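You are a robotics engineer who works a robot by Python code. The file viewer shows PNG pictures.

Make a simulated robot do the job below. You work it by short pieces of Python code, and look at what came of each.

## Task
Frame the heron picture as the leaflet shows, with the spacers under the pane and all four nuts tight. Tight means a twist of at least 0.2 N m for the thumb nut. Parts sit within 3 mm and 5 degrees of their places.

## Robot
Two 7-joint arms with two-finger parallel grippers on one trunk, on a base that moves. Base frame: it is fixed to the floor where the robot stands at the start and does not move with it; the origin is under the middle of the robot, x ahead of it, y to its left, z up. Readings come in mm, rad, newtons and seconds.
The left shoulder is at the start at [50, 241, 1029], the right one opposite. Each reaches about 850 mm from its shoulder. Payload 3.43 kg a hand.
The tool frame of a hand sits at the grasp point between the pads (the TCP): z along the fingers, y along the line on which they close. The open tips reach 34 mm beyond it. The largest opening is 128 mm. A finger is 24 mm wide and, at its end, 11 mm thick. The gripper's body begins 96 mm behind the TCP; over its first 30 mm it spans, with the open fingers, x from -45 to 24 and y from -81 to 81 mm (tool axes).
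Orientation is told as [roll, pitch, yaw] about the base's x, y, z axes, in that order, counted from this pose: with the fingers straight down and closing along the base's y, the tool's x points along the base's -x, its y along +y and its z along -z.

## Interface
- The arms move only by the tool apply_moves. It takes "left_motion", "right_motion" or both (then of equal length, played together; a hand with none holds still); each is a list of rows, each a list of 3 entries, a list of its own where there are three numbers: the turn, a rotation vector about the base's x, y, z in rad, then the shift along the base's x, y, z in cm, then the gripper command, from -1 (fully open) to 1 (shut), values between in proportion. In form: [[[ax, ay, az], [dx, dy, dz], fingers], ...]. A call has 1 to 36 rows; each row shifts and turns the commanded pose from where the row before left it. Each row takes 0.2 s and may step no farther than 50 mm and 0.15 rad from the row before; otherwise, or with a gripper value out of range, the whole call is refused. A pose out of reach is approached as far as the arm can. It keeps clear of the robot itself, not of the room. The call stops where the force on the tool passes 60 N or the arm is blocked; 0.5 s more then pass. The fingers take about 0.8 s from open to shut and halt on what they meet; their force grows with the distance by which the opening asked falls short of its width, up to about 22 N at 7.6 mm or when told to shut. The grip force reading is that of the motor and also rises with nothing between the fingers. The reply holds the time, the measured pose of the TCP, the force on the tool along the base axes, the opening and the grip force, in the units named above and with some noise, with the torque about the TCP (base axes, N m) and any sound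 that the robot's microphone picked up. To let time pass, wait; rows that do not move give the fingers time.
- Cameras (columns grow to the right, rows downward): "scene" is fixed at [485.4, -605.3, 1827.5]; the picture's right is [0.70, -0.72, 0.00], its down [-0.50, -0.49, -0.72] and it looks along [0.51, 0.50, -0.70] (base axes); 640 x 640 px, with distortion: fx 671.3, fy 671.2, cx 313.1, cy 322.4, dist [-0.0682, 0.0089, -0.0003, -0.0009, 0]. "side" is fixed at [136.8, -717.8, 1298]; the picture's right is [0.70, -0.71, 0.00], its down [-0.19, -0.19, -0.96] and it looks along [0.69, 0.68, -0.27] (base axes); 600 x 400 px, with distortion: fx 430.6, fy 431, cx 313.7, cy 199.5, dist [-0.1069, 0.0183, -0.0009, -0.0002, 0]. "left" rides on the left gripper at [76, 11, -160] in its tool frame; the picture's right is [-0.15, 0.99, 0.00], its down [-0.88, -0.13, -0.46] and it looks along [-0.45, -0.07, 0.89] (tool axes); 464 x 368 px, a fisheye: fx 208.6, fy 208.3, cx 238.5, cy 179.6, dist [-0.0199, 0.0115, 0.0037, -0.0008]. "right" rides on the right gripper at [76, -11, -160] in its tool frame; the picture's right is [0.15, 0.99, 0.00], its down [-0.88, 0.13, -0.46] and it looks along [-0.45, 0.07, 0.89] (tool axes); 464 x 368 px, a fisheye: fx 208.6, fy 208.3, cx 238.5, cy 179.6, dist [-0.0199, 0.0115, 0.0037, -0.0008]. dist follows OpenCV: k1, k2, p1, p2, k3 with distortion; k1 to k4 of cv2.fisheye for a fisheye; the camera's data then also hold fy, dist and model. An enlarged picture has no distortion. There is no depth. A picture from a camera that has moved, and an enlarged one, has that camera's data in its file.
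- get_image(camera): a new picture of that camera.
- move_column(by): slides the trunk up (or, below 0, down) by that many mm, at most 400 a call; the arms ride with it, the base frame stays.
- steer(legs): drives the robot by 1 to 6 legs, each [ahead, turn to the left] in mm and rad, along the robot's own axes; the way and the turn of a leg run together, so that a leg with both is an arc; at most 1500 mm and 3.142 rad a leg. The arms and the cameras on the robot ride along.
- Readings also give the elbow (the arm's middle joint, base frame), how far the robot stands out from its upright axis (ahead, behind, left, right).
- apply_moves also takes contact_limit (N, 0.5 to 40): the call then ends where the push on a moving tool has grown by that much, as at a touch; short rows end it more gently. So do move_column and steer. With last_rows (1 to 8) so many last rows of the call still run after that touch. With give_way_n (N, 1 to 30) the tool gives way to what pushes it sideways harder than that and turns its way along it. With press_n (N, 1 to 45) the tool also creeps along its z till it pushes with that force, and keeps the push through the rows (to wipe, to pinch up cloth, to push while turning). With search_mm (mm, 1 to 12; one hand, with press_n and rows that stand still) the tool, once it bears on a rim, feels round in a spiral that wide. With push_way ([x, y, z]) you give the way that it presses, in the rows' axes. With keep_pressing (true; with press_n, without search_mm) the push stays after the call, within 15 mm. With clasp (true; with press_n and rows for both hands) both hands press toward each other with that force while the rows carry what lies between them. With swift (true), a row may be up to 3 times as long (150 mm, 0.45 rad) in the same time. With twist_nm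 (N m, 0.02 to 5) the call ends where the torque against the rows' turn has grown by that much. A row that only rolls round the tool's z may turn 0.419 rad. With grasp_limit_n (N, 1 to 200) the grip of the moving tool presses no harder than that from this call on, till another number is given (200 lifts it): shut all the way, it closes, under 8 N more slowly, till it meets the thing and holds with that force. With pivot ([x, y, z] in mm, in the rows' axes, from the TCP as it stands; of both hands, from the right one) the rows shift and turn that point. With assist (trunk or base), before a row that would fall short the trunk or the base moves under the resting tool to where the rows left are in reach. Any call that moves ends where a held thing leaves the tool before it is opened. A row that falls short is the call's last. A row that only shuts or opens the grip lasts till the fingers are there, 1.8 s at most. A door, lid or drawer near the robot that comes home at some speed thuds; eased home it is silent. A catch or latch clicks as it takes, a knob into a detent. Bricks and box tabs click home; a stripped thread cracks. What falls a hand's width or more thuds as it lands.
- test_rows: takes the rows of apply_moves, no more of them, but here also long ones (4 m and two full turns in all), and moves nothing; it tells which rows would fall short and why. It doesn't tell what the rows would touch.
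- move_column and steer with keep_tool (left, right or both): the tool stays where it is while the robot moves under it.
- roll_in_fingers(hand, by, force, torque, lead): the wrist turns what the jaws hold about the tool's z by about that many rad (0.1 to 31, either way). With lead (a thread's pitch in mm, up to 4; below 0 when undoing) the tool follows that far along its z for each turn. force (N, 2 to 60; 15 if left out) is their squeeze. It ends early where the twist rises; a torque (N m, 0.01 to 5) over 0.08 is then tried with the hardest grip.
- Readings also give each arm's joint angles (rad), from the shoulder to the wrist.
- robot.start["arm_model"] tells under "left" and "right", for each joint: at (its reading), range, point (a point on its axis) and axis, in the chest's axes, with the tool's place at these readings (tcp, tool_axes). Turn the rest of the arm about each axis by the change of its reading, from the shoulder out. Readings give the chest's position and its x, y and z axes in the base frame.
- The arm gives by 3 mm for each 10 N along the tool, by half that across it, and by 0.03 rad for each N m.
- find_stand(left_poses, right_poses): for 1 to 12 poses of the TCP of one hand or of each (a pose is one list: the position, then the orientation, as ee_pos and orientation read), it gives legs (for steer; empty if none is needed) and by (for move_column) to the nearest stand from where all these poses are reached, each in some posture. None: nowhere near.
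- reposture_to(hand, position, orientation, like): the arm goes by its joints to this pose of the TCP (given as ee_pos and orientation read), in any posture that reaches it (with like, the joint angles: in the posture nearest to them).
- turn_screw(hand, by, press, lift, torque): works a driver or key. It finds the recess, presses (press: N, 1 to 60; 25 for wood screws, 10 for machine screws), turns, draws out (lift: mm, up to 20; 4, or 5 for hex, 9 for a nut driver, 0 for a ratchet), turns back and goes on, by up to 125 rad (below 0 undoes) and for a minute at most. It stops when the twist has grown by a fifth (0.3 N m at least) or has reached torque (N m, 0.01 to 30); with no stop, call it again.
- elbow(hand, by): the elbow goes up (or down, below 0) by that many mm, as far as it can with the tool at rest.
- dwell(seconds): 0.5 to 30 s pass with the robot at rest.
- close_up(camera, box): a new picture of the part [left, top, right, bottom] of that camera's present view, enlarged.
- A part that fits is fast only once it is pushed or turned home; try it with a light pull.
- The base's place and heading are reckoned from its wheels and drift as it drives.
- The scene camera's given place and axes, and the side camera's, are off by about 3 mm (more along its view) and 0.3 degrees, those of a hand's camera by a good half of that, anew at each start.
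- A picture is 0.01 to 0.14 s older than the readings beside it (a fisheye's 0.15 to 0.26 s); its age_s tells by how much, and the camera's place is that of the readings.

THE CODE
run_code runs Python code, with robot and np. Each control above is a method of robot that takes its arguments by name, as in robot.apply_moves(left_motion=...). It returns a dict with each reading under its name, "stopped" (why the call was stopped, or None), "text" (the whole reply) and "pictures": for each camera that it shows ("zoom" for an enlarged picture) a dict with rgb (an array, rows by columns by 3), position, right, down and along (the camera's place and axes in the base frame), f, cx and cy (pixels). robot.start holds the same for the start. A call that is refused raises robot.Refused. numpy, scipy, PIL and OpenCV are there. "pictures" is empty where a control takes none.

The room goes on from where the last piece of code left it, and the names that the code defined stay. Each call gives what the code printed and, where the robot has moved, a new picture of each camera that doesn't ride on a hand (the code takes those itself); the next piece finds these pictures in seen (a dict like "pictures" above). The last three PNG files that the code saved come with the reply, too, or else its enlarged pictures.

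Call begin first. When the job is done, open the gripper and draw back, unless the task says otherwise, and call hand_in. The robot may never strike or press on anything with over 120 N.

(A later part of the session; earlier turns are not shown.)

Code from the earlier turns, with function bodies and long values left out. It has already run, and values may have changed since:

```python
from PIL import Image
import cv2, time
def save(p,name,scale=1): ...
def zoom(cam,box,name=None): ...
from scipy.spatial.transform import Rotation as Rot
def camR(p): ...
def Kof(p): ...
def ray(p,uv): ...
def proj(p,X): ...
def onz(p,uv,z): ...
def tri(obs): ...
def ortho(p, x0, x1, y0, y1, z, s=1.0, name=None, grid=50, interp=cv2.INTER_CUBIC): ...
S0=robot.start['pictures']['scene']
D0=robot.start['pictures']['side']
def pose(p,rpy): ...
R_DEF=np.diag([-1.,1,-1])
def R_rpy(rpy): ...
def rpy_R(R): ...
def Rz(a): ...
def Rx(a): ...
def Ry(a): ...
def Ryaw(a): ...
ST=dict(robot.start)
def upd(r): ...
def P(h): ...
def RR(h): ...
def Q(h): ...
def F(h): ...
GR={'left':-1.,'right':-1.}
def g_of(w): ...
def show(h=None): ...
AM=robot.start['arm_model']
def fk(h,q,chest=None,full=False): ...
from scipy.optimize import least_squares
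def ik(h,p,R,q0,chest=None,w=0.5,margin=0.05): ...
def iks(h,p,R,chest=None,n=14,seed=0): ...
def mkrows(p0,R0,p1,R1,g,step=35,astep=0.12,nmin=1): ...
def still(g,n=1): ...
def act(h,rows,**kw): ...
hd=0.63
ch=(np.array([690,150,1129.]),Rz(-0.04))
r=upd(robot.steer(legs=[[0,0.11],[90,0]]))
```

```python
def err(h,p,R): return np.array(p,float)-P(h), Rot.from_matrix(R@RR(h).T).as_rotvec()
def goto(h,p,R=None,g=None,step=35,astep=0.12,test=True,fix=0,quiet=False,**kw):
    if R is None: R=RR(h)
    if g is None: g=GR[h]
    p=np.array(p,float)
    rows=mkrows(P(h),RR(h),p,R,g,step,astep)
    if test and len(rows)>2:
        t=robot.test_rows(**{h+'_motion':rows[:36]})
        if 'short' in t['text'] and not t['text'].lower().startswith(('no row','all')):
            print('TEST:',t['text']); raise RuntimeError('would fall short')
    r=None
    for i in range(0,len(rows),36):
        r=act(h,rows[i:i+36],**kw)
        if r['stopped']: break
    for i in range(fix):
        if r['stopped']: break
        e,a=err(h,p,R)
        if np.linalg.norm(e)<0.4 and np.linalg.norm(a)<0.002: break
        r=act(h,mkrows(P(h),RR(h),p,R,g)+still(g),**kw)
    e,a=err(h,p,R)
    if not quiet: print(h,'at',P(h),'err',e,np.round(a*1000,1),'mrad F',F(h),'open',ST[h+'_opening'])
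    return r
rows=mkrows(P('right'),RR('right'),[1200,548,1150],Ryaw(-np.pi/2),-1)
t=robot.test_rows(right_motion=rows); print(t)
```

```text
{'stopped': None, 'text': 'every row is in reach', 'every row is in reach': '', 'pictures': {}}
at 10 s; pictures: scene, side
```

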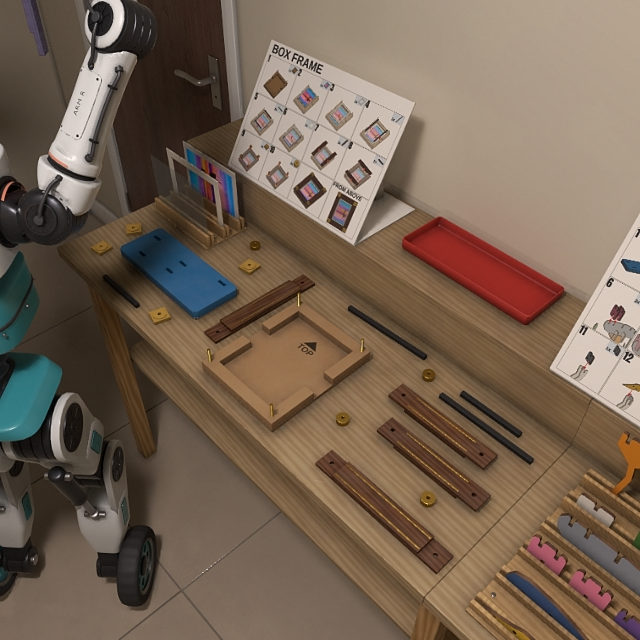

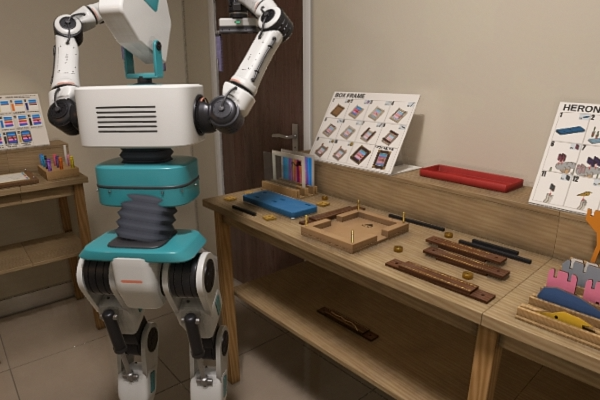

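```python
def goto(h,p,R=None,g=None,step=35,astep=0.12,test=True,fix=0,quiet=False,**kw):
    if R is None: R=RR(h)
    if g is None: g=GR[h]
    p=np.array(p,float)
    rows=mkrows(P(h),RR(h),p,R,g,step,astep)
    if test and len(rows)>2:
        t=robot.test_rows(**{h+'_motion':rows[:36]})
        if 'every row is in reach' not in t['text']:
            print('TEST:',t['text']); raise RuntimeError('would fall short')
    r=None
    for i in range(0,len(rows),36):
        r=act(h,rows[i:i+36],**kw)
        if r['stopped']: break
    for i in range(fix):
        if r['stopped']: break
        e,a=err(h,p,R)
        if np.linalg.norm(e)<0.4 and np.linalg.norm(a)<0.002: break
        r=act(h,mkrows(P(h),RR(h),p,R,g)+still(g),**kw)
    e,a=err(h,p,R)
    if not quiet: print(h,'at',P(h),'err',e,np.round(a*1000,1),'mrad F',F(h),'open',ST[h+'_opening'])
    return r
def wait(t=0.5): return upd(robot.dwell(seconds=t))
def img(cam,name=None,scale=2):
    r=robot.get_image(camera=cam); p=r['pictures'][cam]
    if name: save(p,name,scale if cam in('left','right') else 1)
    return p
goto('right',[1200,548,1150],Ryaw(-np.pi/2))
for i in range(4):
    wait(); show('right')
r=robot.get_image(camera='right'); print(r['text'], r.keys())
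A1=img('right','a.png')
```

```text
> right joints allow a turn about the tool's z of: [3.316, -2.793]
right at [1195.6  546.2 1147.5] err [4.4 1.8 2.5] [ 6.  -3.   0.2] mrad F [ 0.4  0.  -0.2] open 127.9
right p [1195.2  546.2 1147.7] rpy [-0.003, -0.006, -1.567] F [-0.5 -0.5 -0.1] T [-0.02, 0.01, -0.02] open 127.9 gf 0.1 q [ 2.4   0.8  -2.19  1.55 -1.03  1.63 -0.27] elb [1104.5, 263.6, 1356.9]
right p [1195.2  546.2 1147.8] rpy [-0.003, -0.006, -1.567] F [-0.5  0.9  0. ] T [-0.03, -0.02, -0.03] open 127.9 gf 0.1 q [ 2.4   0.8  -2.19  1.55 -1.03  1.63 -0.27] elb [1101.3, 263.9, 1358.7]
right p [1195.3  546.2 1147.8] rpy [-0.003, -0.006, -1.567] F [ 0.5 -0.5  0.2] T [0.0, 0.0, -0.02] open 127.9 gf 0.2 q [ 2.4   0.8  -2.19  1.55 -1.03  1.63 -0.27] elb [1101.3, 263.9, 1358.7]
right p [1195.3  546.2 1147.8] rpy [-0.003, -0.006, -1.567] F [-0.6 -0.4  0.5] T [-0.01, -0.02, -0.01] open 127.9 gf 0.0 q [ 2.4   0.8  -2.19  1.55 -1.03  1.63 -0.27] elb [1100.0, 262.5, 1359.1]
taken dict_keys(['stopped', 'text', 'taken', 'pictures'])
at 16 s; pictures: scene, side, a.png
```

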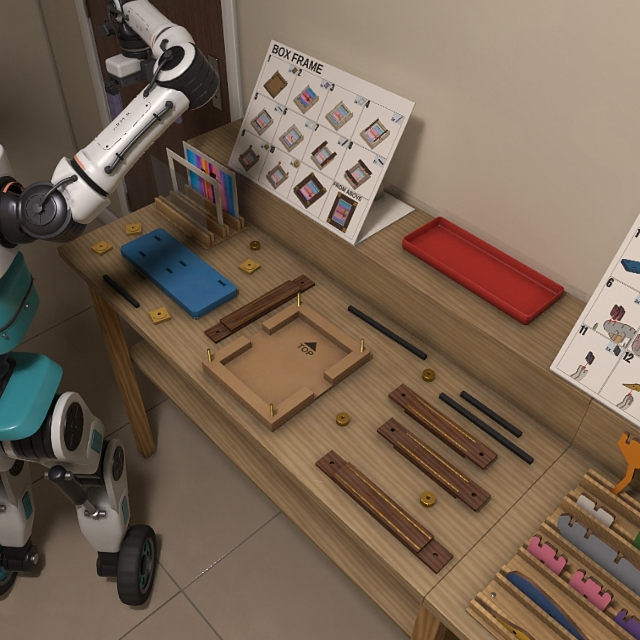

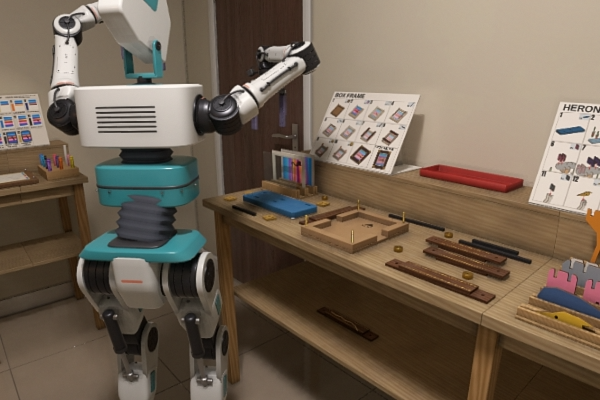

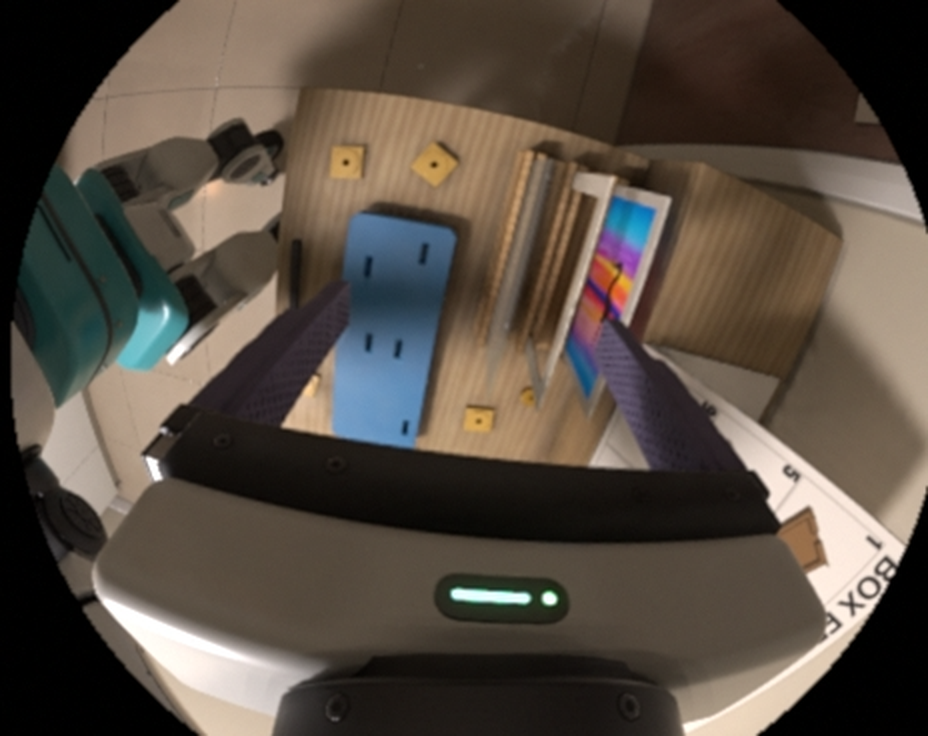

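```python
A1z=zoom('right',[220,55,380,215],'a.png')
for i in range(3):
    goto('right',[1200,548,1150],Ryaw(-np.pi/2))
goto('right',[1300,560,1120],Ryaw(-np.pi/2),g=g_of(100)); wait(); show('right')
A2=img('right','b.png'); A2z=zoom('right',[160,60,340,240],'c.png')
```

```text
> right joints allow a turn about the tool's z of: [3.316, -2.793]
right at [1200.8  546.8 1151.4] err [-0.8  1.2 -1.4] [1.  3.  5.2] mrad F [-0.5 -0.4 -0.5] open 127.9
  > right joints allow a turn about the tool's z of: [3.316, -2.793]
right at [1199.7  548.8 1150.2] err [ 0.3 -0.8 -0.2] [-8.  -2.  -3.8] mrad F [-0.3 -1.2 -0.2] open 127.9
  > right joints allow a turn about the tool's z of: [3.316, -2.793]
right at [1200.2  548.7 1150. ] err [-0.2 -0.7  0. ] [ 6.  -4.   5.2] mrad F [ 0.5 -0.2 -0.5] open 127.9
  > right joints allow a turn about the tool's z of: [3.665, -2.443]
right at [1297.4  559.2 1120.6] err [ 2.6  0.8 -0.6] [-1.   2.  -5.8] mrad F [-0.7  0.5 -0.4] open 100.0
right p [1297.8  559.7 1121. ] rpy [0.008, 0.0, -1.566] F [ 0.2  0.1 -0.1] T [-0.01, -0.02, 0.0] open 100.0 gf 0.1 q [ 2.18  0.68 -2.17  1.1  -1.08  1.62 -0.57] elb [1120.9, 315.3, 1331.6]
at 20 s; pictures: scene, side, a.png, b.png, c.png
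```

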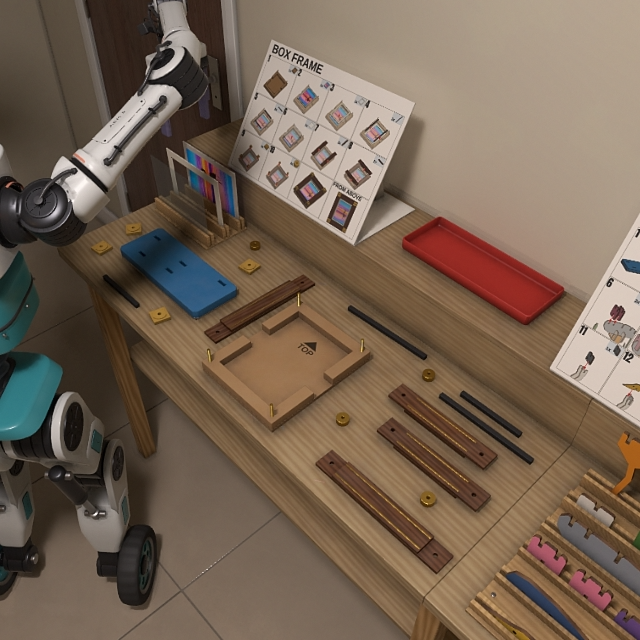

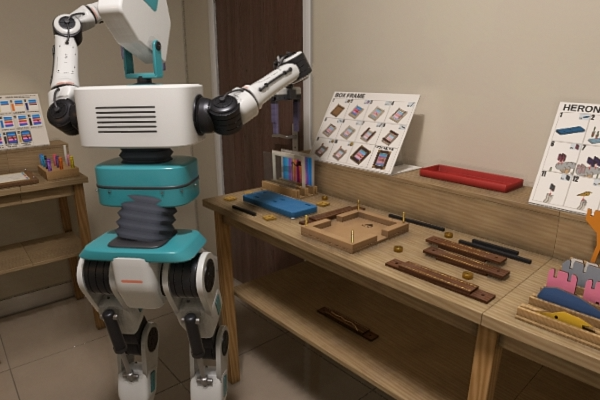

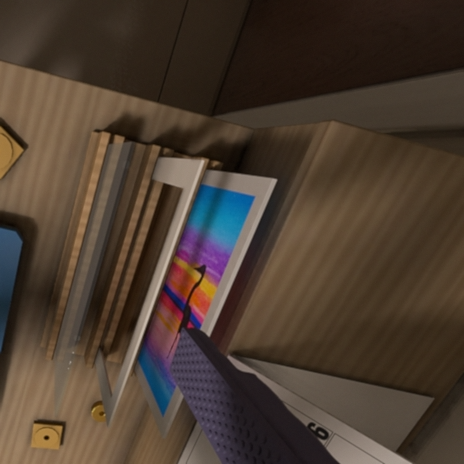

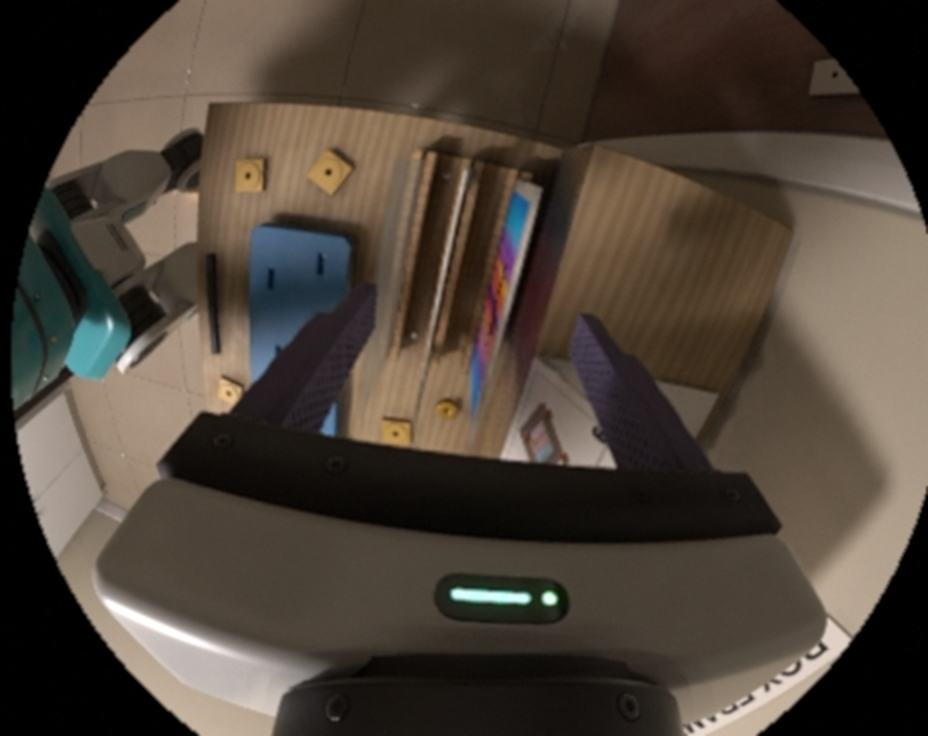

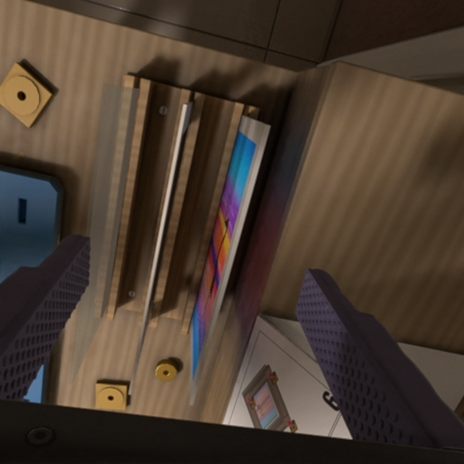

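```python
print(tri([(A1z,(277,179)),(A2z,(270,125))]),tri([(A1z,(165,437)),(A2z,(193,405))]))
print('mat',tri([(A1z,(207,159)),(A2z,(189,102))]),'plate',tri([(A1z,(46,437)),(A2z,(111,397))]),'nut',tri([(A1z,(96,411)),(A2z,(166,371))]))
SZ={'left':(464,368),'right':(464,368),'scene':(640,640),'side':(600,400)}
def zat(cam,base,X,half=39):
    u,v=proj(base,X); W,H=SZ[cam]
    u=min(max(u,half),W-half);v=min(max(v,half),H-half)
    return zoom(cam,[int(round(u-half)),int(round(v-half)),int(round(u+half)),int(round(v+half))])
def tile(ps,name,marks=None,cols=3,crop=None,gain=1.0):
    ims=[]
    for i,p in enumerate(ps):
        im=np.clip(p['rgb'].astype(float)*gain,0,255).astype(np.uint8).copy()
        if marks is not None:
            for X in (marks[i] if isinstance(marks,dict) else marks):
                u,v=proj(p,X)
                if 0<=u<im.shape[1] and 0<=v<im.shape[0]: cv2.drawMarker(im,(int(round(u)),int(round(v))),(0,255,0),cv2.MARKER_CROSS,9,1)
        ims.append(im)
    h=max(i.shape[0] for i in ims);w=max(i.shape[1] for i in ims)
    cols=min(cols,len(ims));rows=(len(ims)+cols-1)//cols
    out=np.zeros((rows*h,cols*w,3),np.uint8)
    for i,im in enumerate(ims): out[(i//cols)*h:(i//cols)*h+im.shape[0],(i%cols)*w:(i%cols)*w+im.shape[1]]=im
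    Image.fromarray(out).save(name); return out
c1=tri([(A1z,(277,179)),(A2z,(270,125))])[0];c2=tri([(A1z,(165,437)),(A2z,(193,405))])[0]
B1=[zat('right',A2,c) for c in (c1,c2)]
goto('right',[1230,530,1075],Ryaw(-np.pi/2),g=-1); wait()
A3=img('right'); B2=[zat('right',A3,c) for c in (c1,c2)]
tile(B1+B2,'a.png',[c1,c2],cols=2,gain=1.3)
```

```text
(array([1331.08,  627.09, 1009.04]), [0.3, 0.3]) (array([1317.19,  423.43, 1007.51]), [0.85, 0.85])
mat (array([1284.06,  631.54, 1009.16]), [0.15, 0.15]) plate (array([1235.21,  296.56,  850.5 ]), [0.46, 0.46]) nut (array([1297.05,  327.82,  824.67]), [1.67, 1.67])
  > right joints allow a turn about the tool's z of: [3.316, -2.618]
right at [1233.1  529.8 1074. ] err [-3.1  0.2  1. ] [-6.   0.   5.2] mrad F [ 0.1 -0.5  0.7] open 128.0
at 21 s; pictures: scene, side, a.png
```

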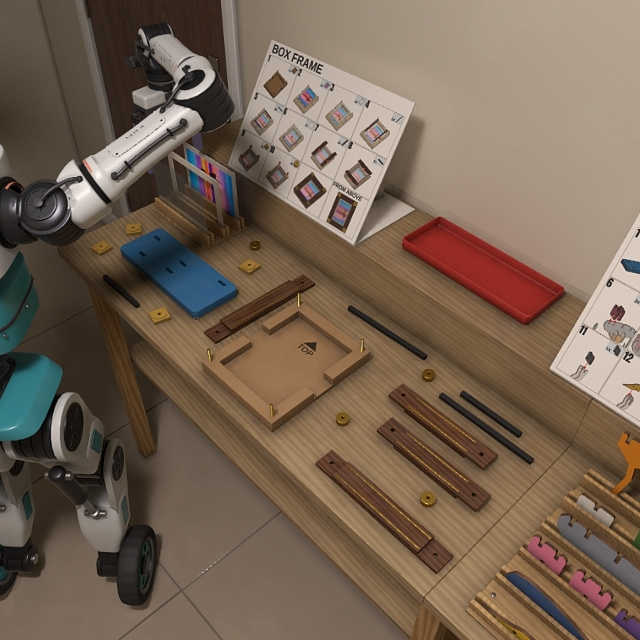

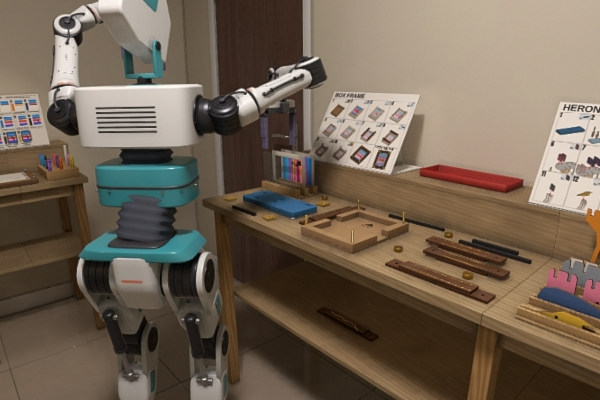

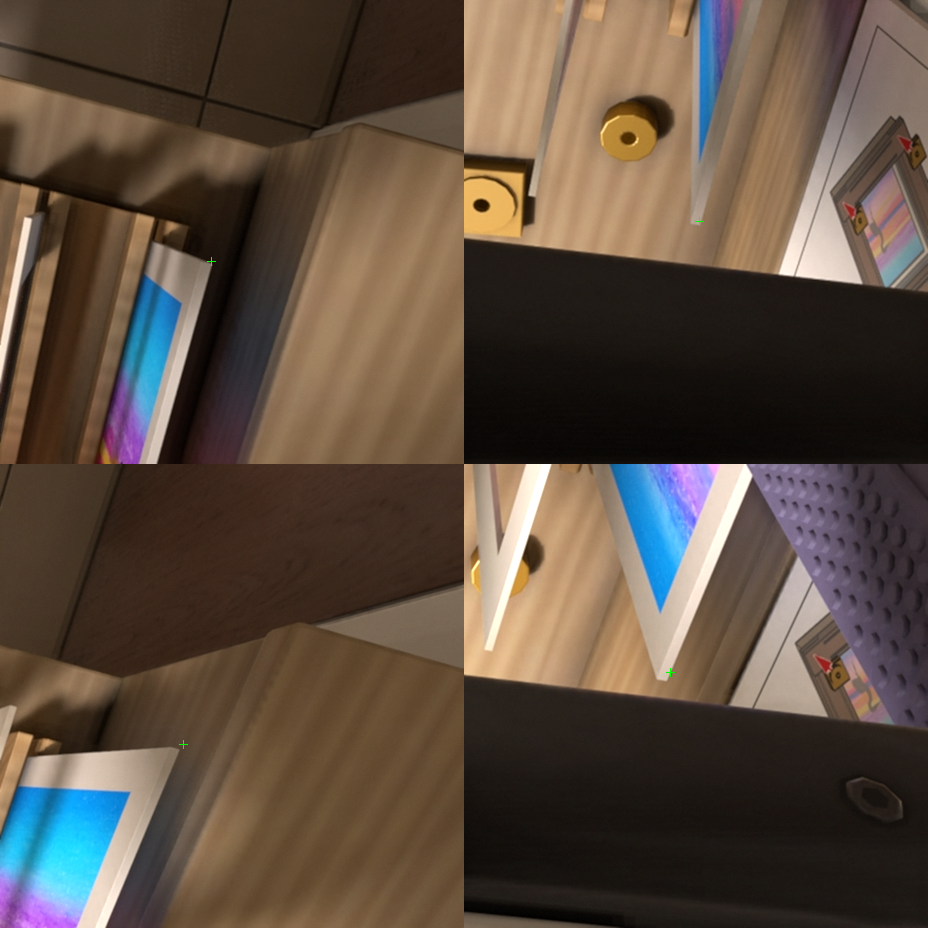

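```python
c1=tri([(B1[0],(212,263)),(B2[0],(180,285)),(A1z,(277,179))]);c2=tri([(B1[1],(236,224)),(B2[1],(202,217))]);c2f=tri([(B1[1],(227,224)),(B2[1],(196,216))])
print(c1,c2,c2f,np.linalg.norm(c1[0]-c2[0]))
CMD={}
def setcmd(h): CMD[h]=(P(h),RR(h))
def go(h,p,R=None,g=None,step=35,astep=0.12,test=True,hold=1,quiet=False,**kw):
    # move from the tracked commanded pose
    p0,R0=CMD[h]
    if R is None: R=R0
    if g is None: g=GR[h]
    p=np.array(p,float)
    rows=mkrows(p0,R0,p,R,g,step,astep)
    if test and len(rows)>3:
        t=robot.test_rows(**{h+'_motion':rows[:36]})
        if 'every row is in reach' not in t['text']:
            print('TEST:',t['text']); raise RuntimeError('would fall short')
    rows+=still(g,hold)
    for i in range(0,len(rows),36):
        r=act(h,rows[i:i+36],**kw)
        if r['stopped']: break
    if r['stopped']: setcmd(h)
    else: CMD[h]=(p,R)
    e,a=err(h,p,R)
    if not quiet: print(h,'at',P(h),'err',e,np.round(a*1000,1),'mrad F',F(h),'open',ST[h+'_opening'])
    return r
def act(h,rows,**kw):
    r=upd(robot.apply_moves(**{h+'_motion':rows},**kw)); GR[h]=rows[-1][2]
    if r['stopped']: print('STOPPED:',r['stopped'])
    for l in r['text'].split('\n'):
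        if not l.startswith(('time','left_','right_','trunk travel','robot x','stands out','chest','right joints','left joints')): print('  >',l)
    return r
setcmd('right')
d=c1[0]-c2[0]; ry=np.arctan2(d[1],d[0])-np.pi/2; print('rack yaw',ry)
mid=(c1[0]+c2[0])/2-[1.5,0,0]
Rg=Ryaw(-np.pi/2+ry)
go('right',[mid[0],mid[1],1075],Rg,g=g_of(36),hold=3)
for i in range(3): act('right',still(GR['right'],2)); print(P('right'),ST['right_orientation'])
for dd in ([0,0,5],[0,0,-5],[2,0,0],[-2,0,0],[1,0,0],[1,0,0],[-1,0,0],[-1,0,0]):
    go('right',CMD['right'][0]+dd)
A4=img('right','a.png'); zoom('right',[190,100,290,200],'b.png')
```

```text
(array([1331.92,  626.64, 1006.84]), [0.19, 0.73, 0.8]) (array([1317.79,  419.16, 1004.74]), [0.78, 0.78]) (array([1314.82,  421.51, 1007.86]), [0.56, 0.56]) 207.9720486093771
rack yaw -0.06801002090648467
right at [1321.6  522.4 1074.7] err [1.76 0.5  0.3 ] [0.  0.  0.2] mrad F [-0.7 -0.2  0.4] open 36.2
[1321.6  522.4 1074.6] [0.0, 0.0, -1.639]
[1321.6  522.5 1074.6] [0.0, 0.0, -1.639]
[1321.6  522.4 1074.6] [0.0, 0.0, -1.639]
right at [1322.2  521.7 1080.3] err [ 1.16  1.2  -0.3 ] [0.  0.  0.2] mrad F [-0.5 -0.1 -0.6] open 36.2
right at [1322.9  523.3 1076.2] err [ 0.46 -0.4  -1.2 ] [0.  0.  0.2] mrad F [-0.2 -1.1 -0.8] open 36.2
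right at [1322.8  523.  1075.8] err [ 2.56 -0.1  -0.8 ] [-0.1 -2.   0.2] mrad F [-0.5 -0.4  0.4] open 36.2
right at [1322.7  522.7 1074.9] err [0.66 0.2  0.1 ] [0.  0.  0.2] mrad F [ 0.1 -0.3 -0.8] open 36.2
right at [1323.8  522.2 1074.4] err [0.56 0.7  0.6 ] [-0.1 -2.   0.2] mrad F [-0.4  0.1 -0.3] open 36.2
right at [1323.5  523.4 1075.1] err [ 1.86 -0.5  -0.1 ] [0.  0.  0.2] mrad F [-0.7  1.1  0.8] open 36.2
right at [1322.9  522.7 1075.7] err [ 1.46  0.2  -0.7 ] [0.  0.  0.2] mrad F [0.6 0.4 0.5] open 36.2
right at [1323.   522.5 1075.7] err [ 0.36  0.4  -0.7 ] [0.  0.  0.2] mrad F [ 0.4 -0.1 -0.1] open 36.2
at 28 s; pictures: scene, side, a.png, b.png
```

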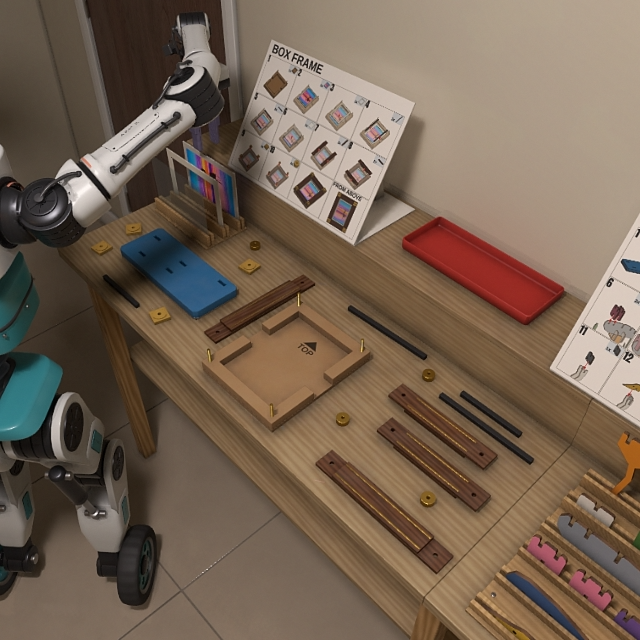

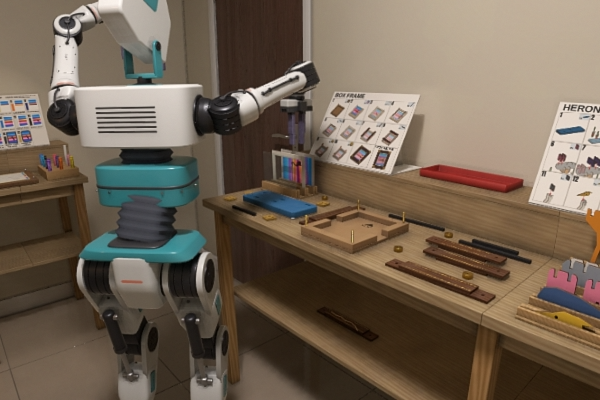

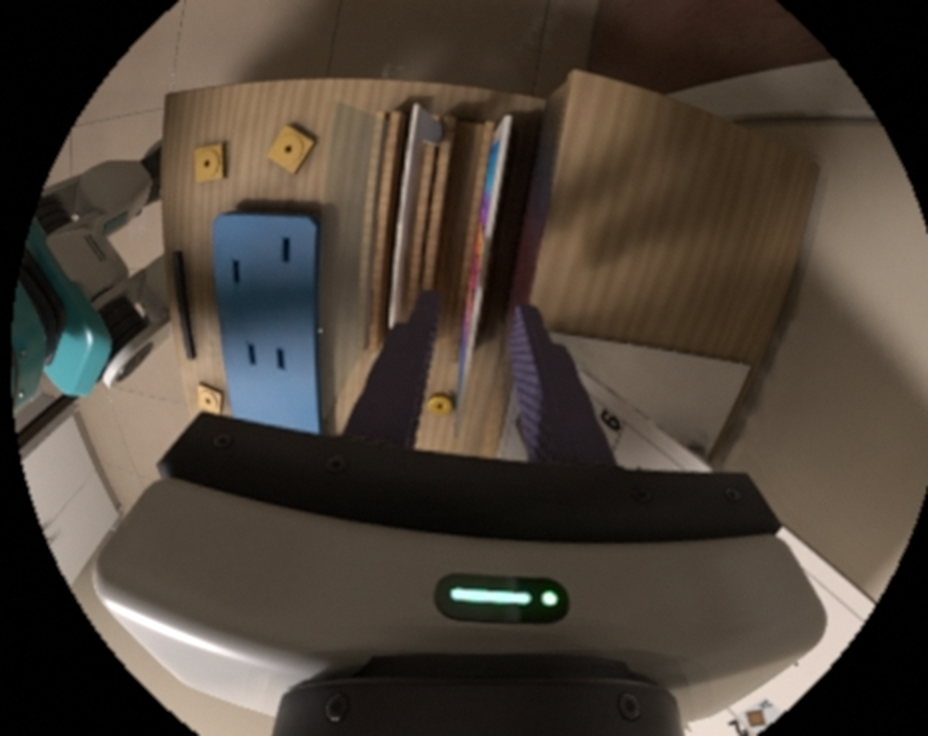

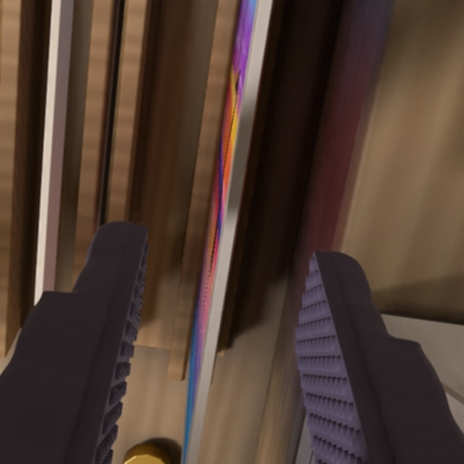

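```python
Z=zoom('right',[170,120,310,260],'a.png')
def on_tool_plane(p,uv,h,axis,val):
    R=RR(h);o=R.T@(p['position']-P(h));v=R.T@ray(p,uv); return o+v*(val-o[axis])/v[axis]
Zp=zoom('right',[190,100,290,200])
for uv in [(148,228),(128,222),(104,224),(72,293),(42,292),(0,375),(315,253),(340,252),(358,265),(388,337),(420,342),(464,400),(95,463),(364,463)]:
    print(uv,on_tool_plane(Zp,uv,'right',0,12))
zoom('side',[255,85,345,175],'b.png'); zoom('scene',[150,60,270,200],'c.png')
```

```text
(148, 228) [ 12.   -19.99  34.44]
(128, 222) [ 12.   -24.68  36.64]
(104, 224) [ 12.   -29.64  32.94]
(72, 293) [ 12.   -30.52  -7.63]
(42, 292) [ 12.   -35.67  -9.  ]
(0, 375) [ 12.   -35.94 -41.34]
(315, 253) [12.   17.81 33.47]
(340, 252) [12.   23.91 36.64]
(358, 265) [12.   27.14 29.44]
(388, 337) [12.   27.75 -8.14]
(420, 342) [12.   33.73 -8.45]
(464, 400) [ 12.    36.92 -29.67]
(95, 463) [ 12.   -19.42 -61.21]
(364, 463) [ 12.    16.94 -53.01]
at 28 s; pictures: a.png, b.png, c.png
```

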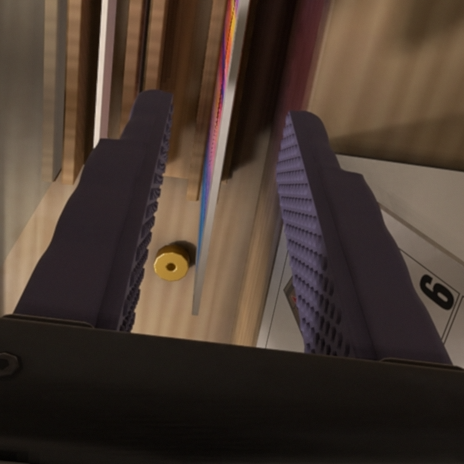

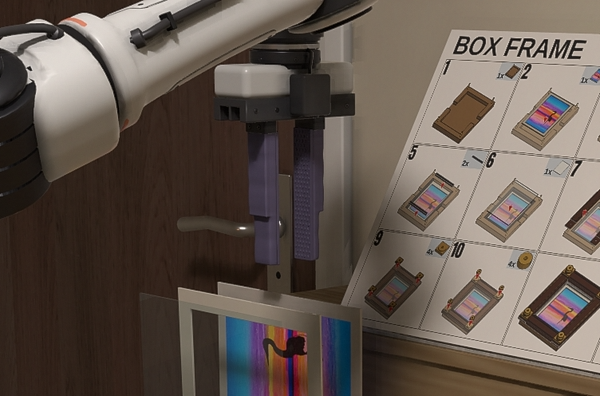

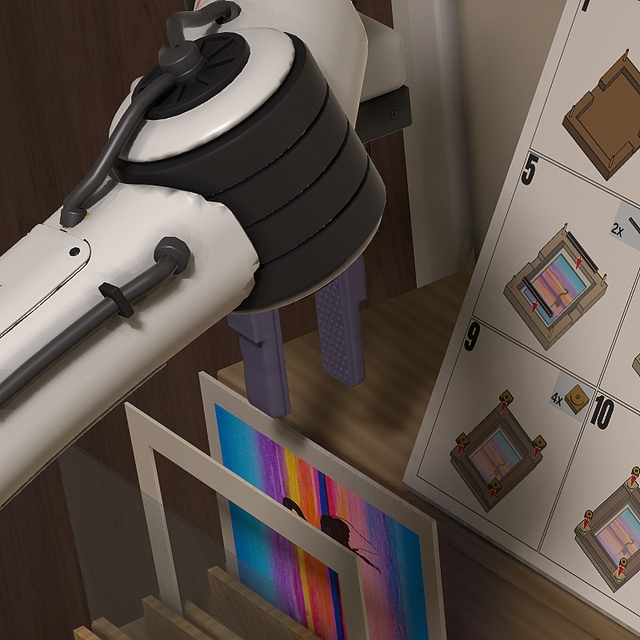

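```python
for uv in [(258,0),(272,0),(225,232),(235,232),(187,463),(196,463)]: print(onz(Zp,uv,1007), on_tool_plane(Zp,uv,'right',2,P('right')[2]-1007))
go('right',[1324.5,mid[1],1023],Rg,g=g_of(24),step=12,hold=2,contact_limit=4)
Zp=zoom('right',[190,100,290,200],'a.png'); zoom('side',[255,110,345,200],'b.png')
```

```text
[1325.22  581.98 1007.  ] [59.49 -1.84 68.7 ]
[1328.49  582.23 1007.  ] [59.97  1.4  68.7 ]
[1321.93  524.95 1007.  ] [ 2.37 -1.24 68.7 ]
[1324.55  525.15 1007.  ] [ 2.75  1.37 68.7 ]
[1316.2   452.15 1007.  ] [-70.65  -1.99  68.7 ]
[1318.89  452.37 1007.  ] [-70.25   0.68  68.7 ]
right at [1321.4  522.7 1022. ] err [3.1 0.2 1. ] [ 1.  -0.1  0.2] mrad F [ 0.  -0.1 -0.1] open 23.8
at 31 s; pictures: scene, side, a.png, b.png
```

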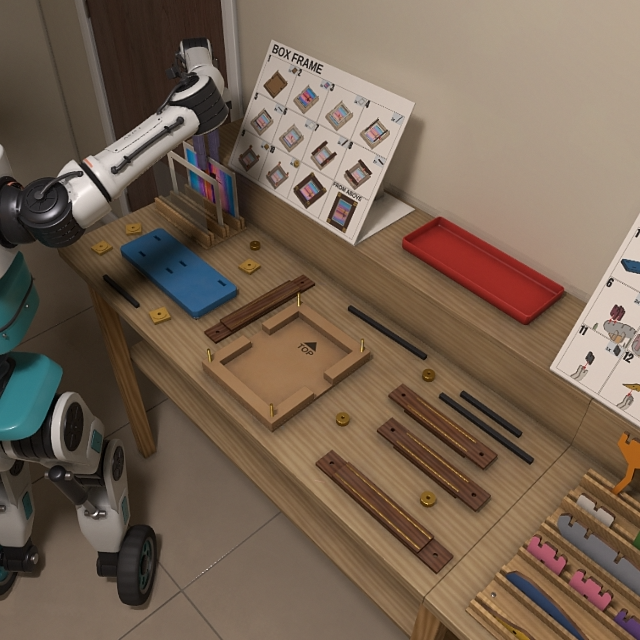

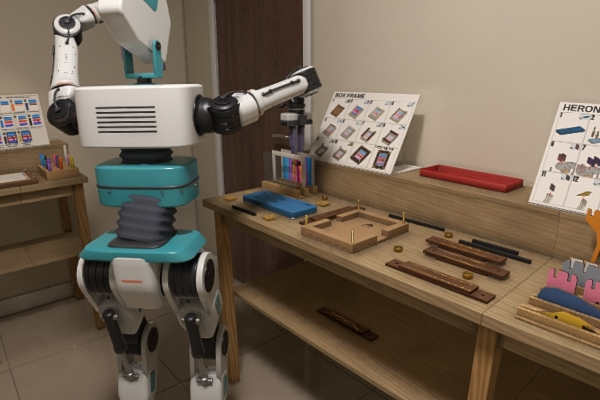

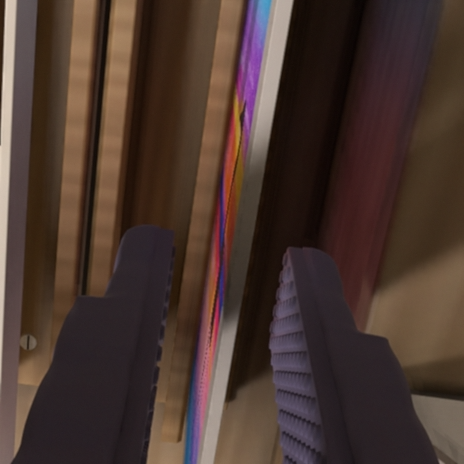

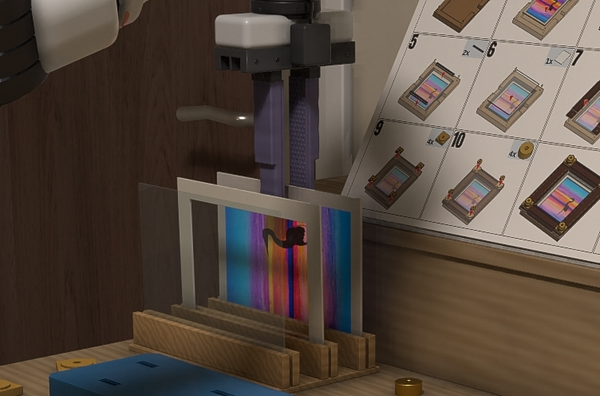

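```python
goto('right',[1324.5,mid[1],1023],Rg); wait(); show('right')
if abs(P('right')[0]-1324.5)>1.2: goto('right',[1324.5,mid[1],1023],Rg)
act('right',still(g_of(12))+still(1.,4)); show('right')
Zp=zoom('right',[190,100,290,200],'a.png')
pic_grip=(P('right'),RR('right'))
```

```text
right at [1324.5  522.8 1024.6] err [ 0.   0.1 -1.6] [-0.1 -2.   0.2] mrad F [-1.4 -0.3 -0.6] open 23.8
right p [1324.3  522.8 1024.4] rpy [0.0, 0.0, -1.639] F [-0.5 -0.2  0. ] T [0.01, 0.0, 0.04] open 23.8 gf 0.1 q [ 2.03  0.81 -2.18  1.17 -1.18  1.46 -0.55] elb [1137.2, 289.0, 1289.0]
right p [1324.   522.8 1024.4] rpy [-0.002, 0.0, -1.642] F [-0.3  1.2 -0.4] T [0.02, 0.11, -0.04] open 2.2 gf 22.2 q [ 2.02  0.81 -2.18  1.17 -1.18  1.46 -0.55] elb [1137.2, 289.0, 1289.0]
at 34 s; pictures: scene, side, a.png
```

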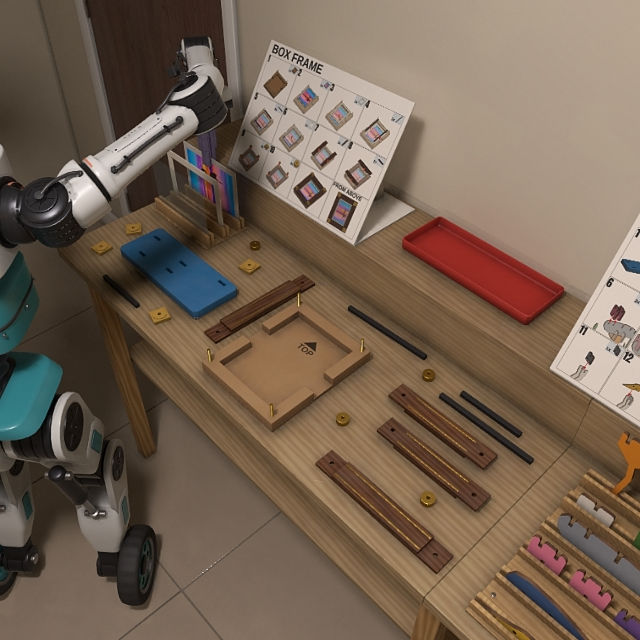

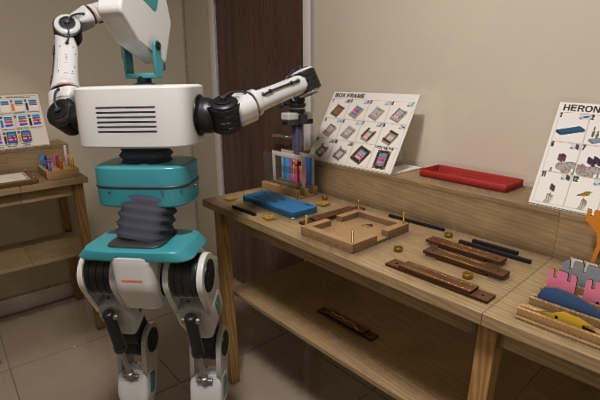

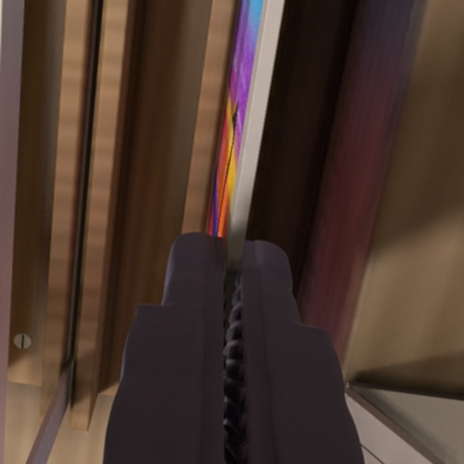

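```python
goto('right',P('right')+[0,0,45],Rg,step=10,contact_limit=6)
goto('right',[1315,523,1200],Rg,step=25); wait(1); show('right')
zoom('side',[225,40,375,190],'a.png')
```

```text
right at [1325.3  524.4 1067.8] err [-1.3 -1.6  1.6] [0.  0.  0.2] mrad F [-0.4 -0.3 -0.2] open 2.2
right at [1316.   522.3 1200.9] err [-1.   0.7 -0.9] [0.  0.  0.2] mrad F [ 0.8  0.1 -0.6] open 2.2
right p [1316.1  522.1 1200.7] rpy [0.0, 0.0, -1.639] F [ 0.1 -0.4 -0.9] T [0.01, -0.02, 0.03] open 2.2 gf 22.4 q [ 2.24  0.65 -2.1   0.87 -1.12  1.84 -0.66] elb [1113.9, 318.1, 1351.0]
at 38 s; pictures: scene, side, a.png
```

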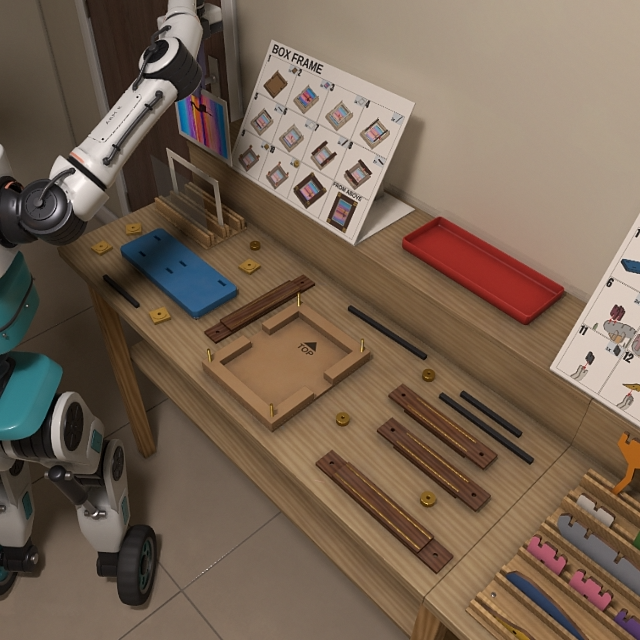

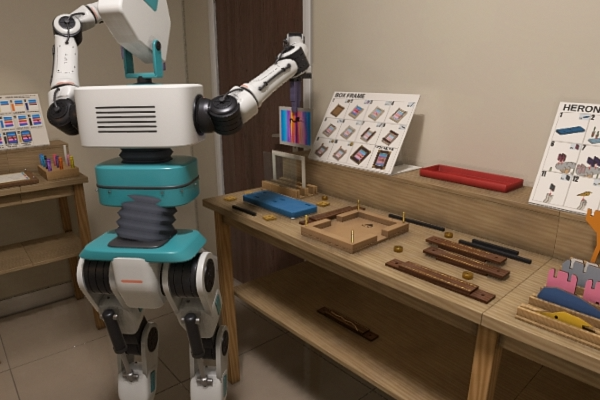

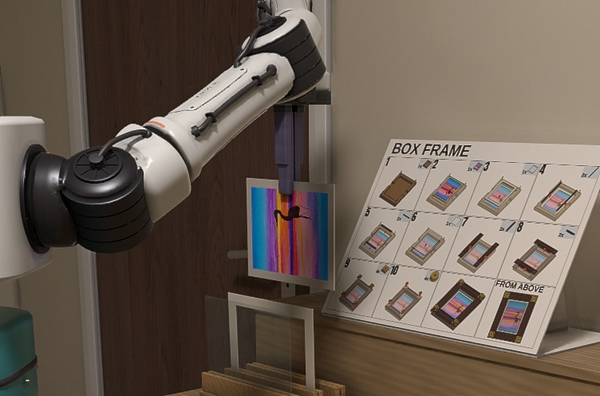

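```python
goto('right',[1120,540,1210],Rg,step=25)
r=upd(robot.steer(legs=[[-560,0],[0,-0.62]])); print(ST['robot x, y, heading'],r['stopped'])
x,y,hd=ST['robot x, y, heading']
want=np.arctan2(150-y,690-x); print(want)
r=upd(robot.steer(legs=[[0,want-hd],[330,0]])); print(ST['robot x, y, heading'],r['stopped']); show()
```

```text
right at [1119.6  539.1 1210.1] err [ 0.4  0.9 -0.1] [0.  0.  0.2] mrad F [-0.4  0.3 -0.4] open 2.2
[210.9, 91.2, 0.118] None
0.1221194139356207
[546.1, 137.0, 0.13] None
left p [ 940.1  334.2 1366.7] rpy [0.0, -0.001, 0.126] F [ 0.7 -0.5  0.1] T [-0.02, -0.03, 0.03] open 128.1 gf 0.1 q [ 2.64  0.28 -2.06  1.02 -0.64  2.01 -2.44] elb [711.6, 465.6, 1458.5]
right p [ 982.3  -64.4 1209.3] rpy [0.001, 0.001, -2.228] F [-0.5 -0.4 -0.2] T [0.01, -0.02, 0.0] open 2.2 gf 22.4 q [ 2.51  0.81 -2.03  1.7  -0.93  1.76  0.01] elb [793.7, -288.3, 1379.0]
at 48 s; pictures: scene, side
```

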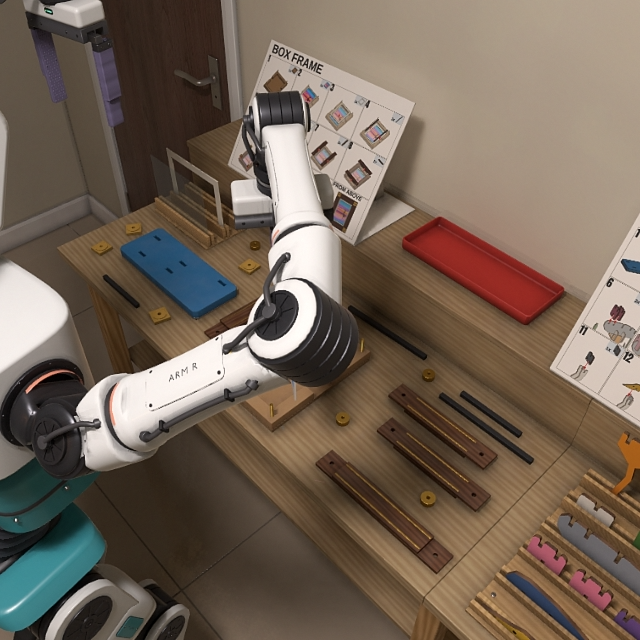

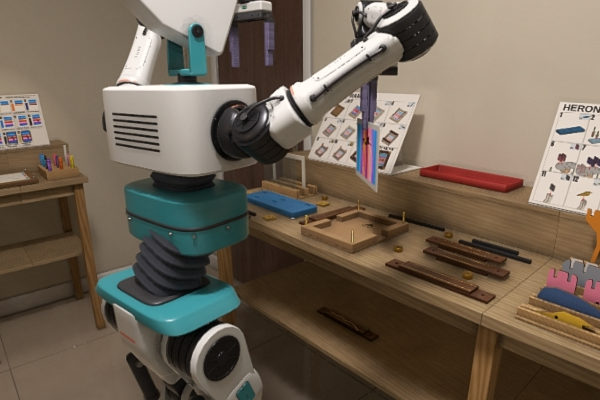

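```python
Lc=img('left','a.png')
ortho(Lc,600,1300,-400,760,855,1.0,'b.png')
```

```text
at 48 s; pictures: a.png, b.png
```

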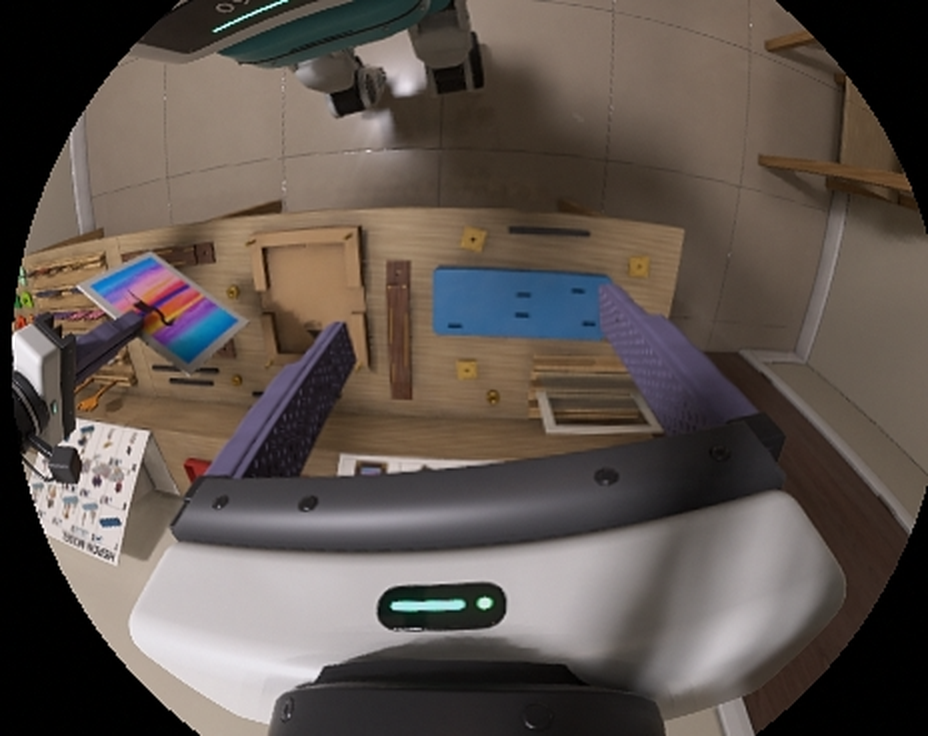

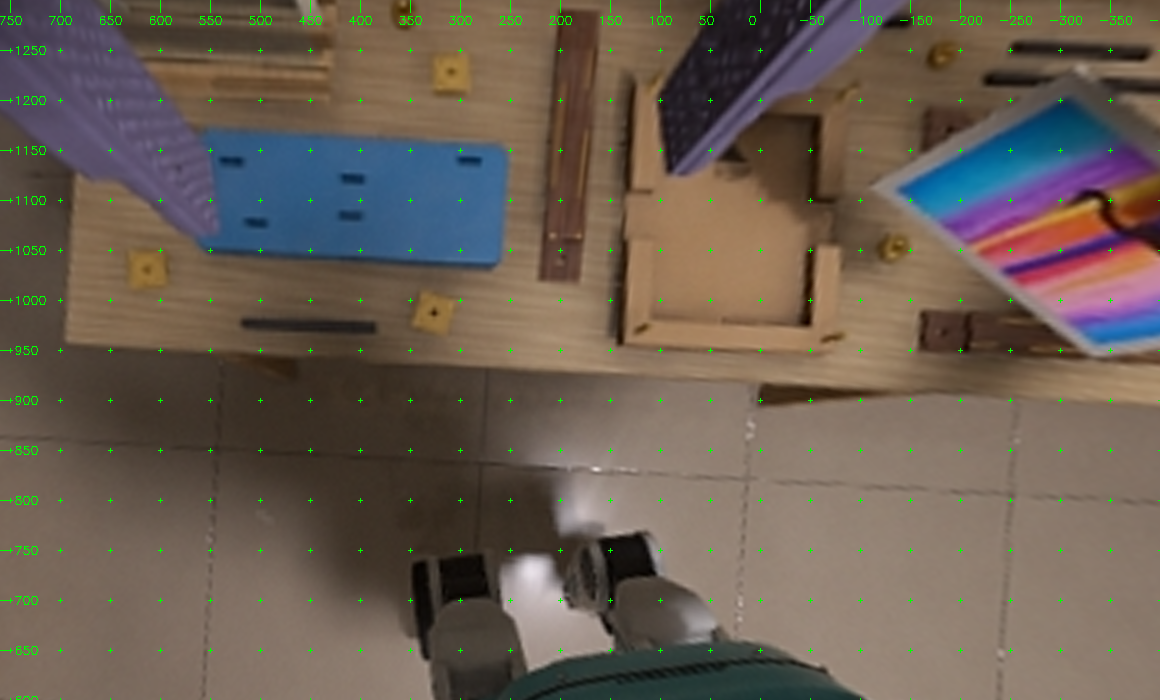

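```python
r=upd(robot.steer(legs=[[0,-0.175],[150,0]])); print(ST['robot x, y, heading'],r['stopped']); show()
Lc=img('left','a.png')
```

```text
[701.1, 129.8, -0.039] None
left p [1121.6  259.6 1365.5] rpy [0.001, 0.001, -0.041] F [0.  0.8 0.4] T [-0.04, 0.01, 0.03] open 128.1 gf 0.0 q [ 2.64  0.28 -2.06  1.02 -0.64  2.01 -2.44] elb [917.3, 428.6, 1458.7]
right p [1096.9 -141.3 1207.8] rpy [-0.002, -0.002, -2.396] F [-0.3 -0.5 -2.3] T [0.02, 0.05, 0.01] open 2.2 gf 21.7 q [ 2.51  0.81 -2.03  1.7  -0.93  1.76  0.01] elb [871.8, -328.2, 1375.3]
at 50 s; pictures: scene, side, a.png
```

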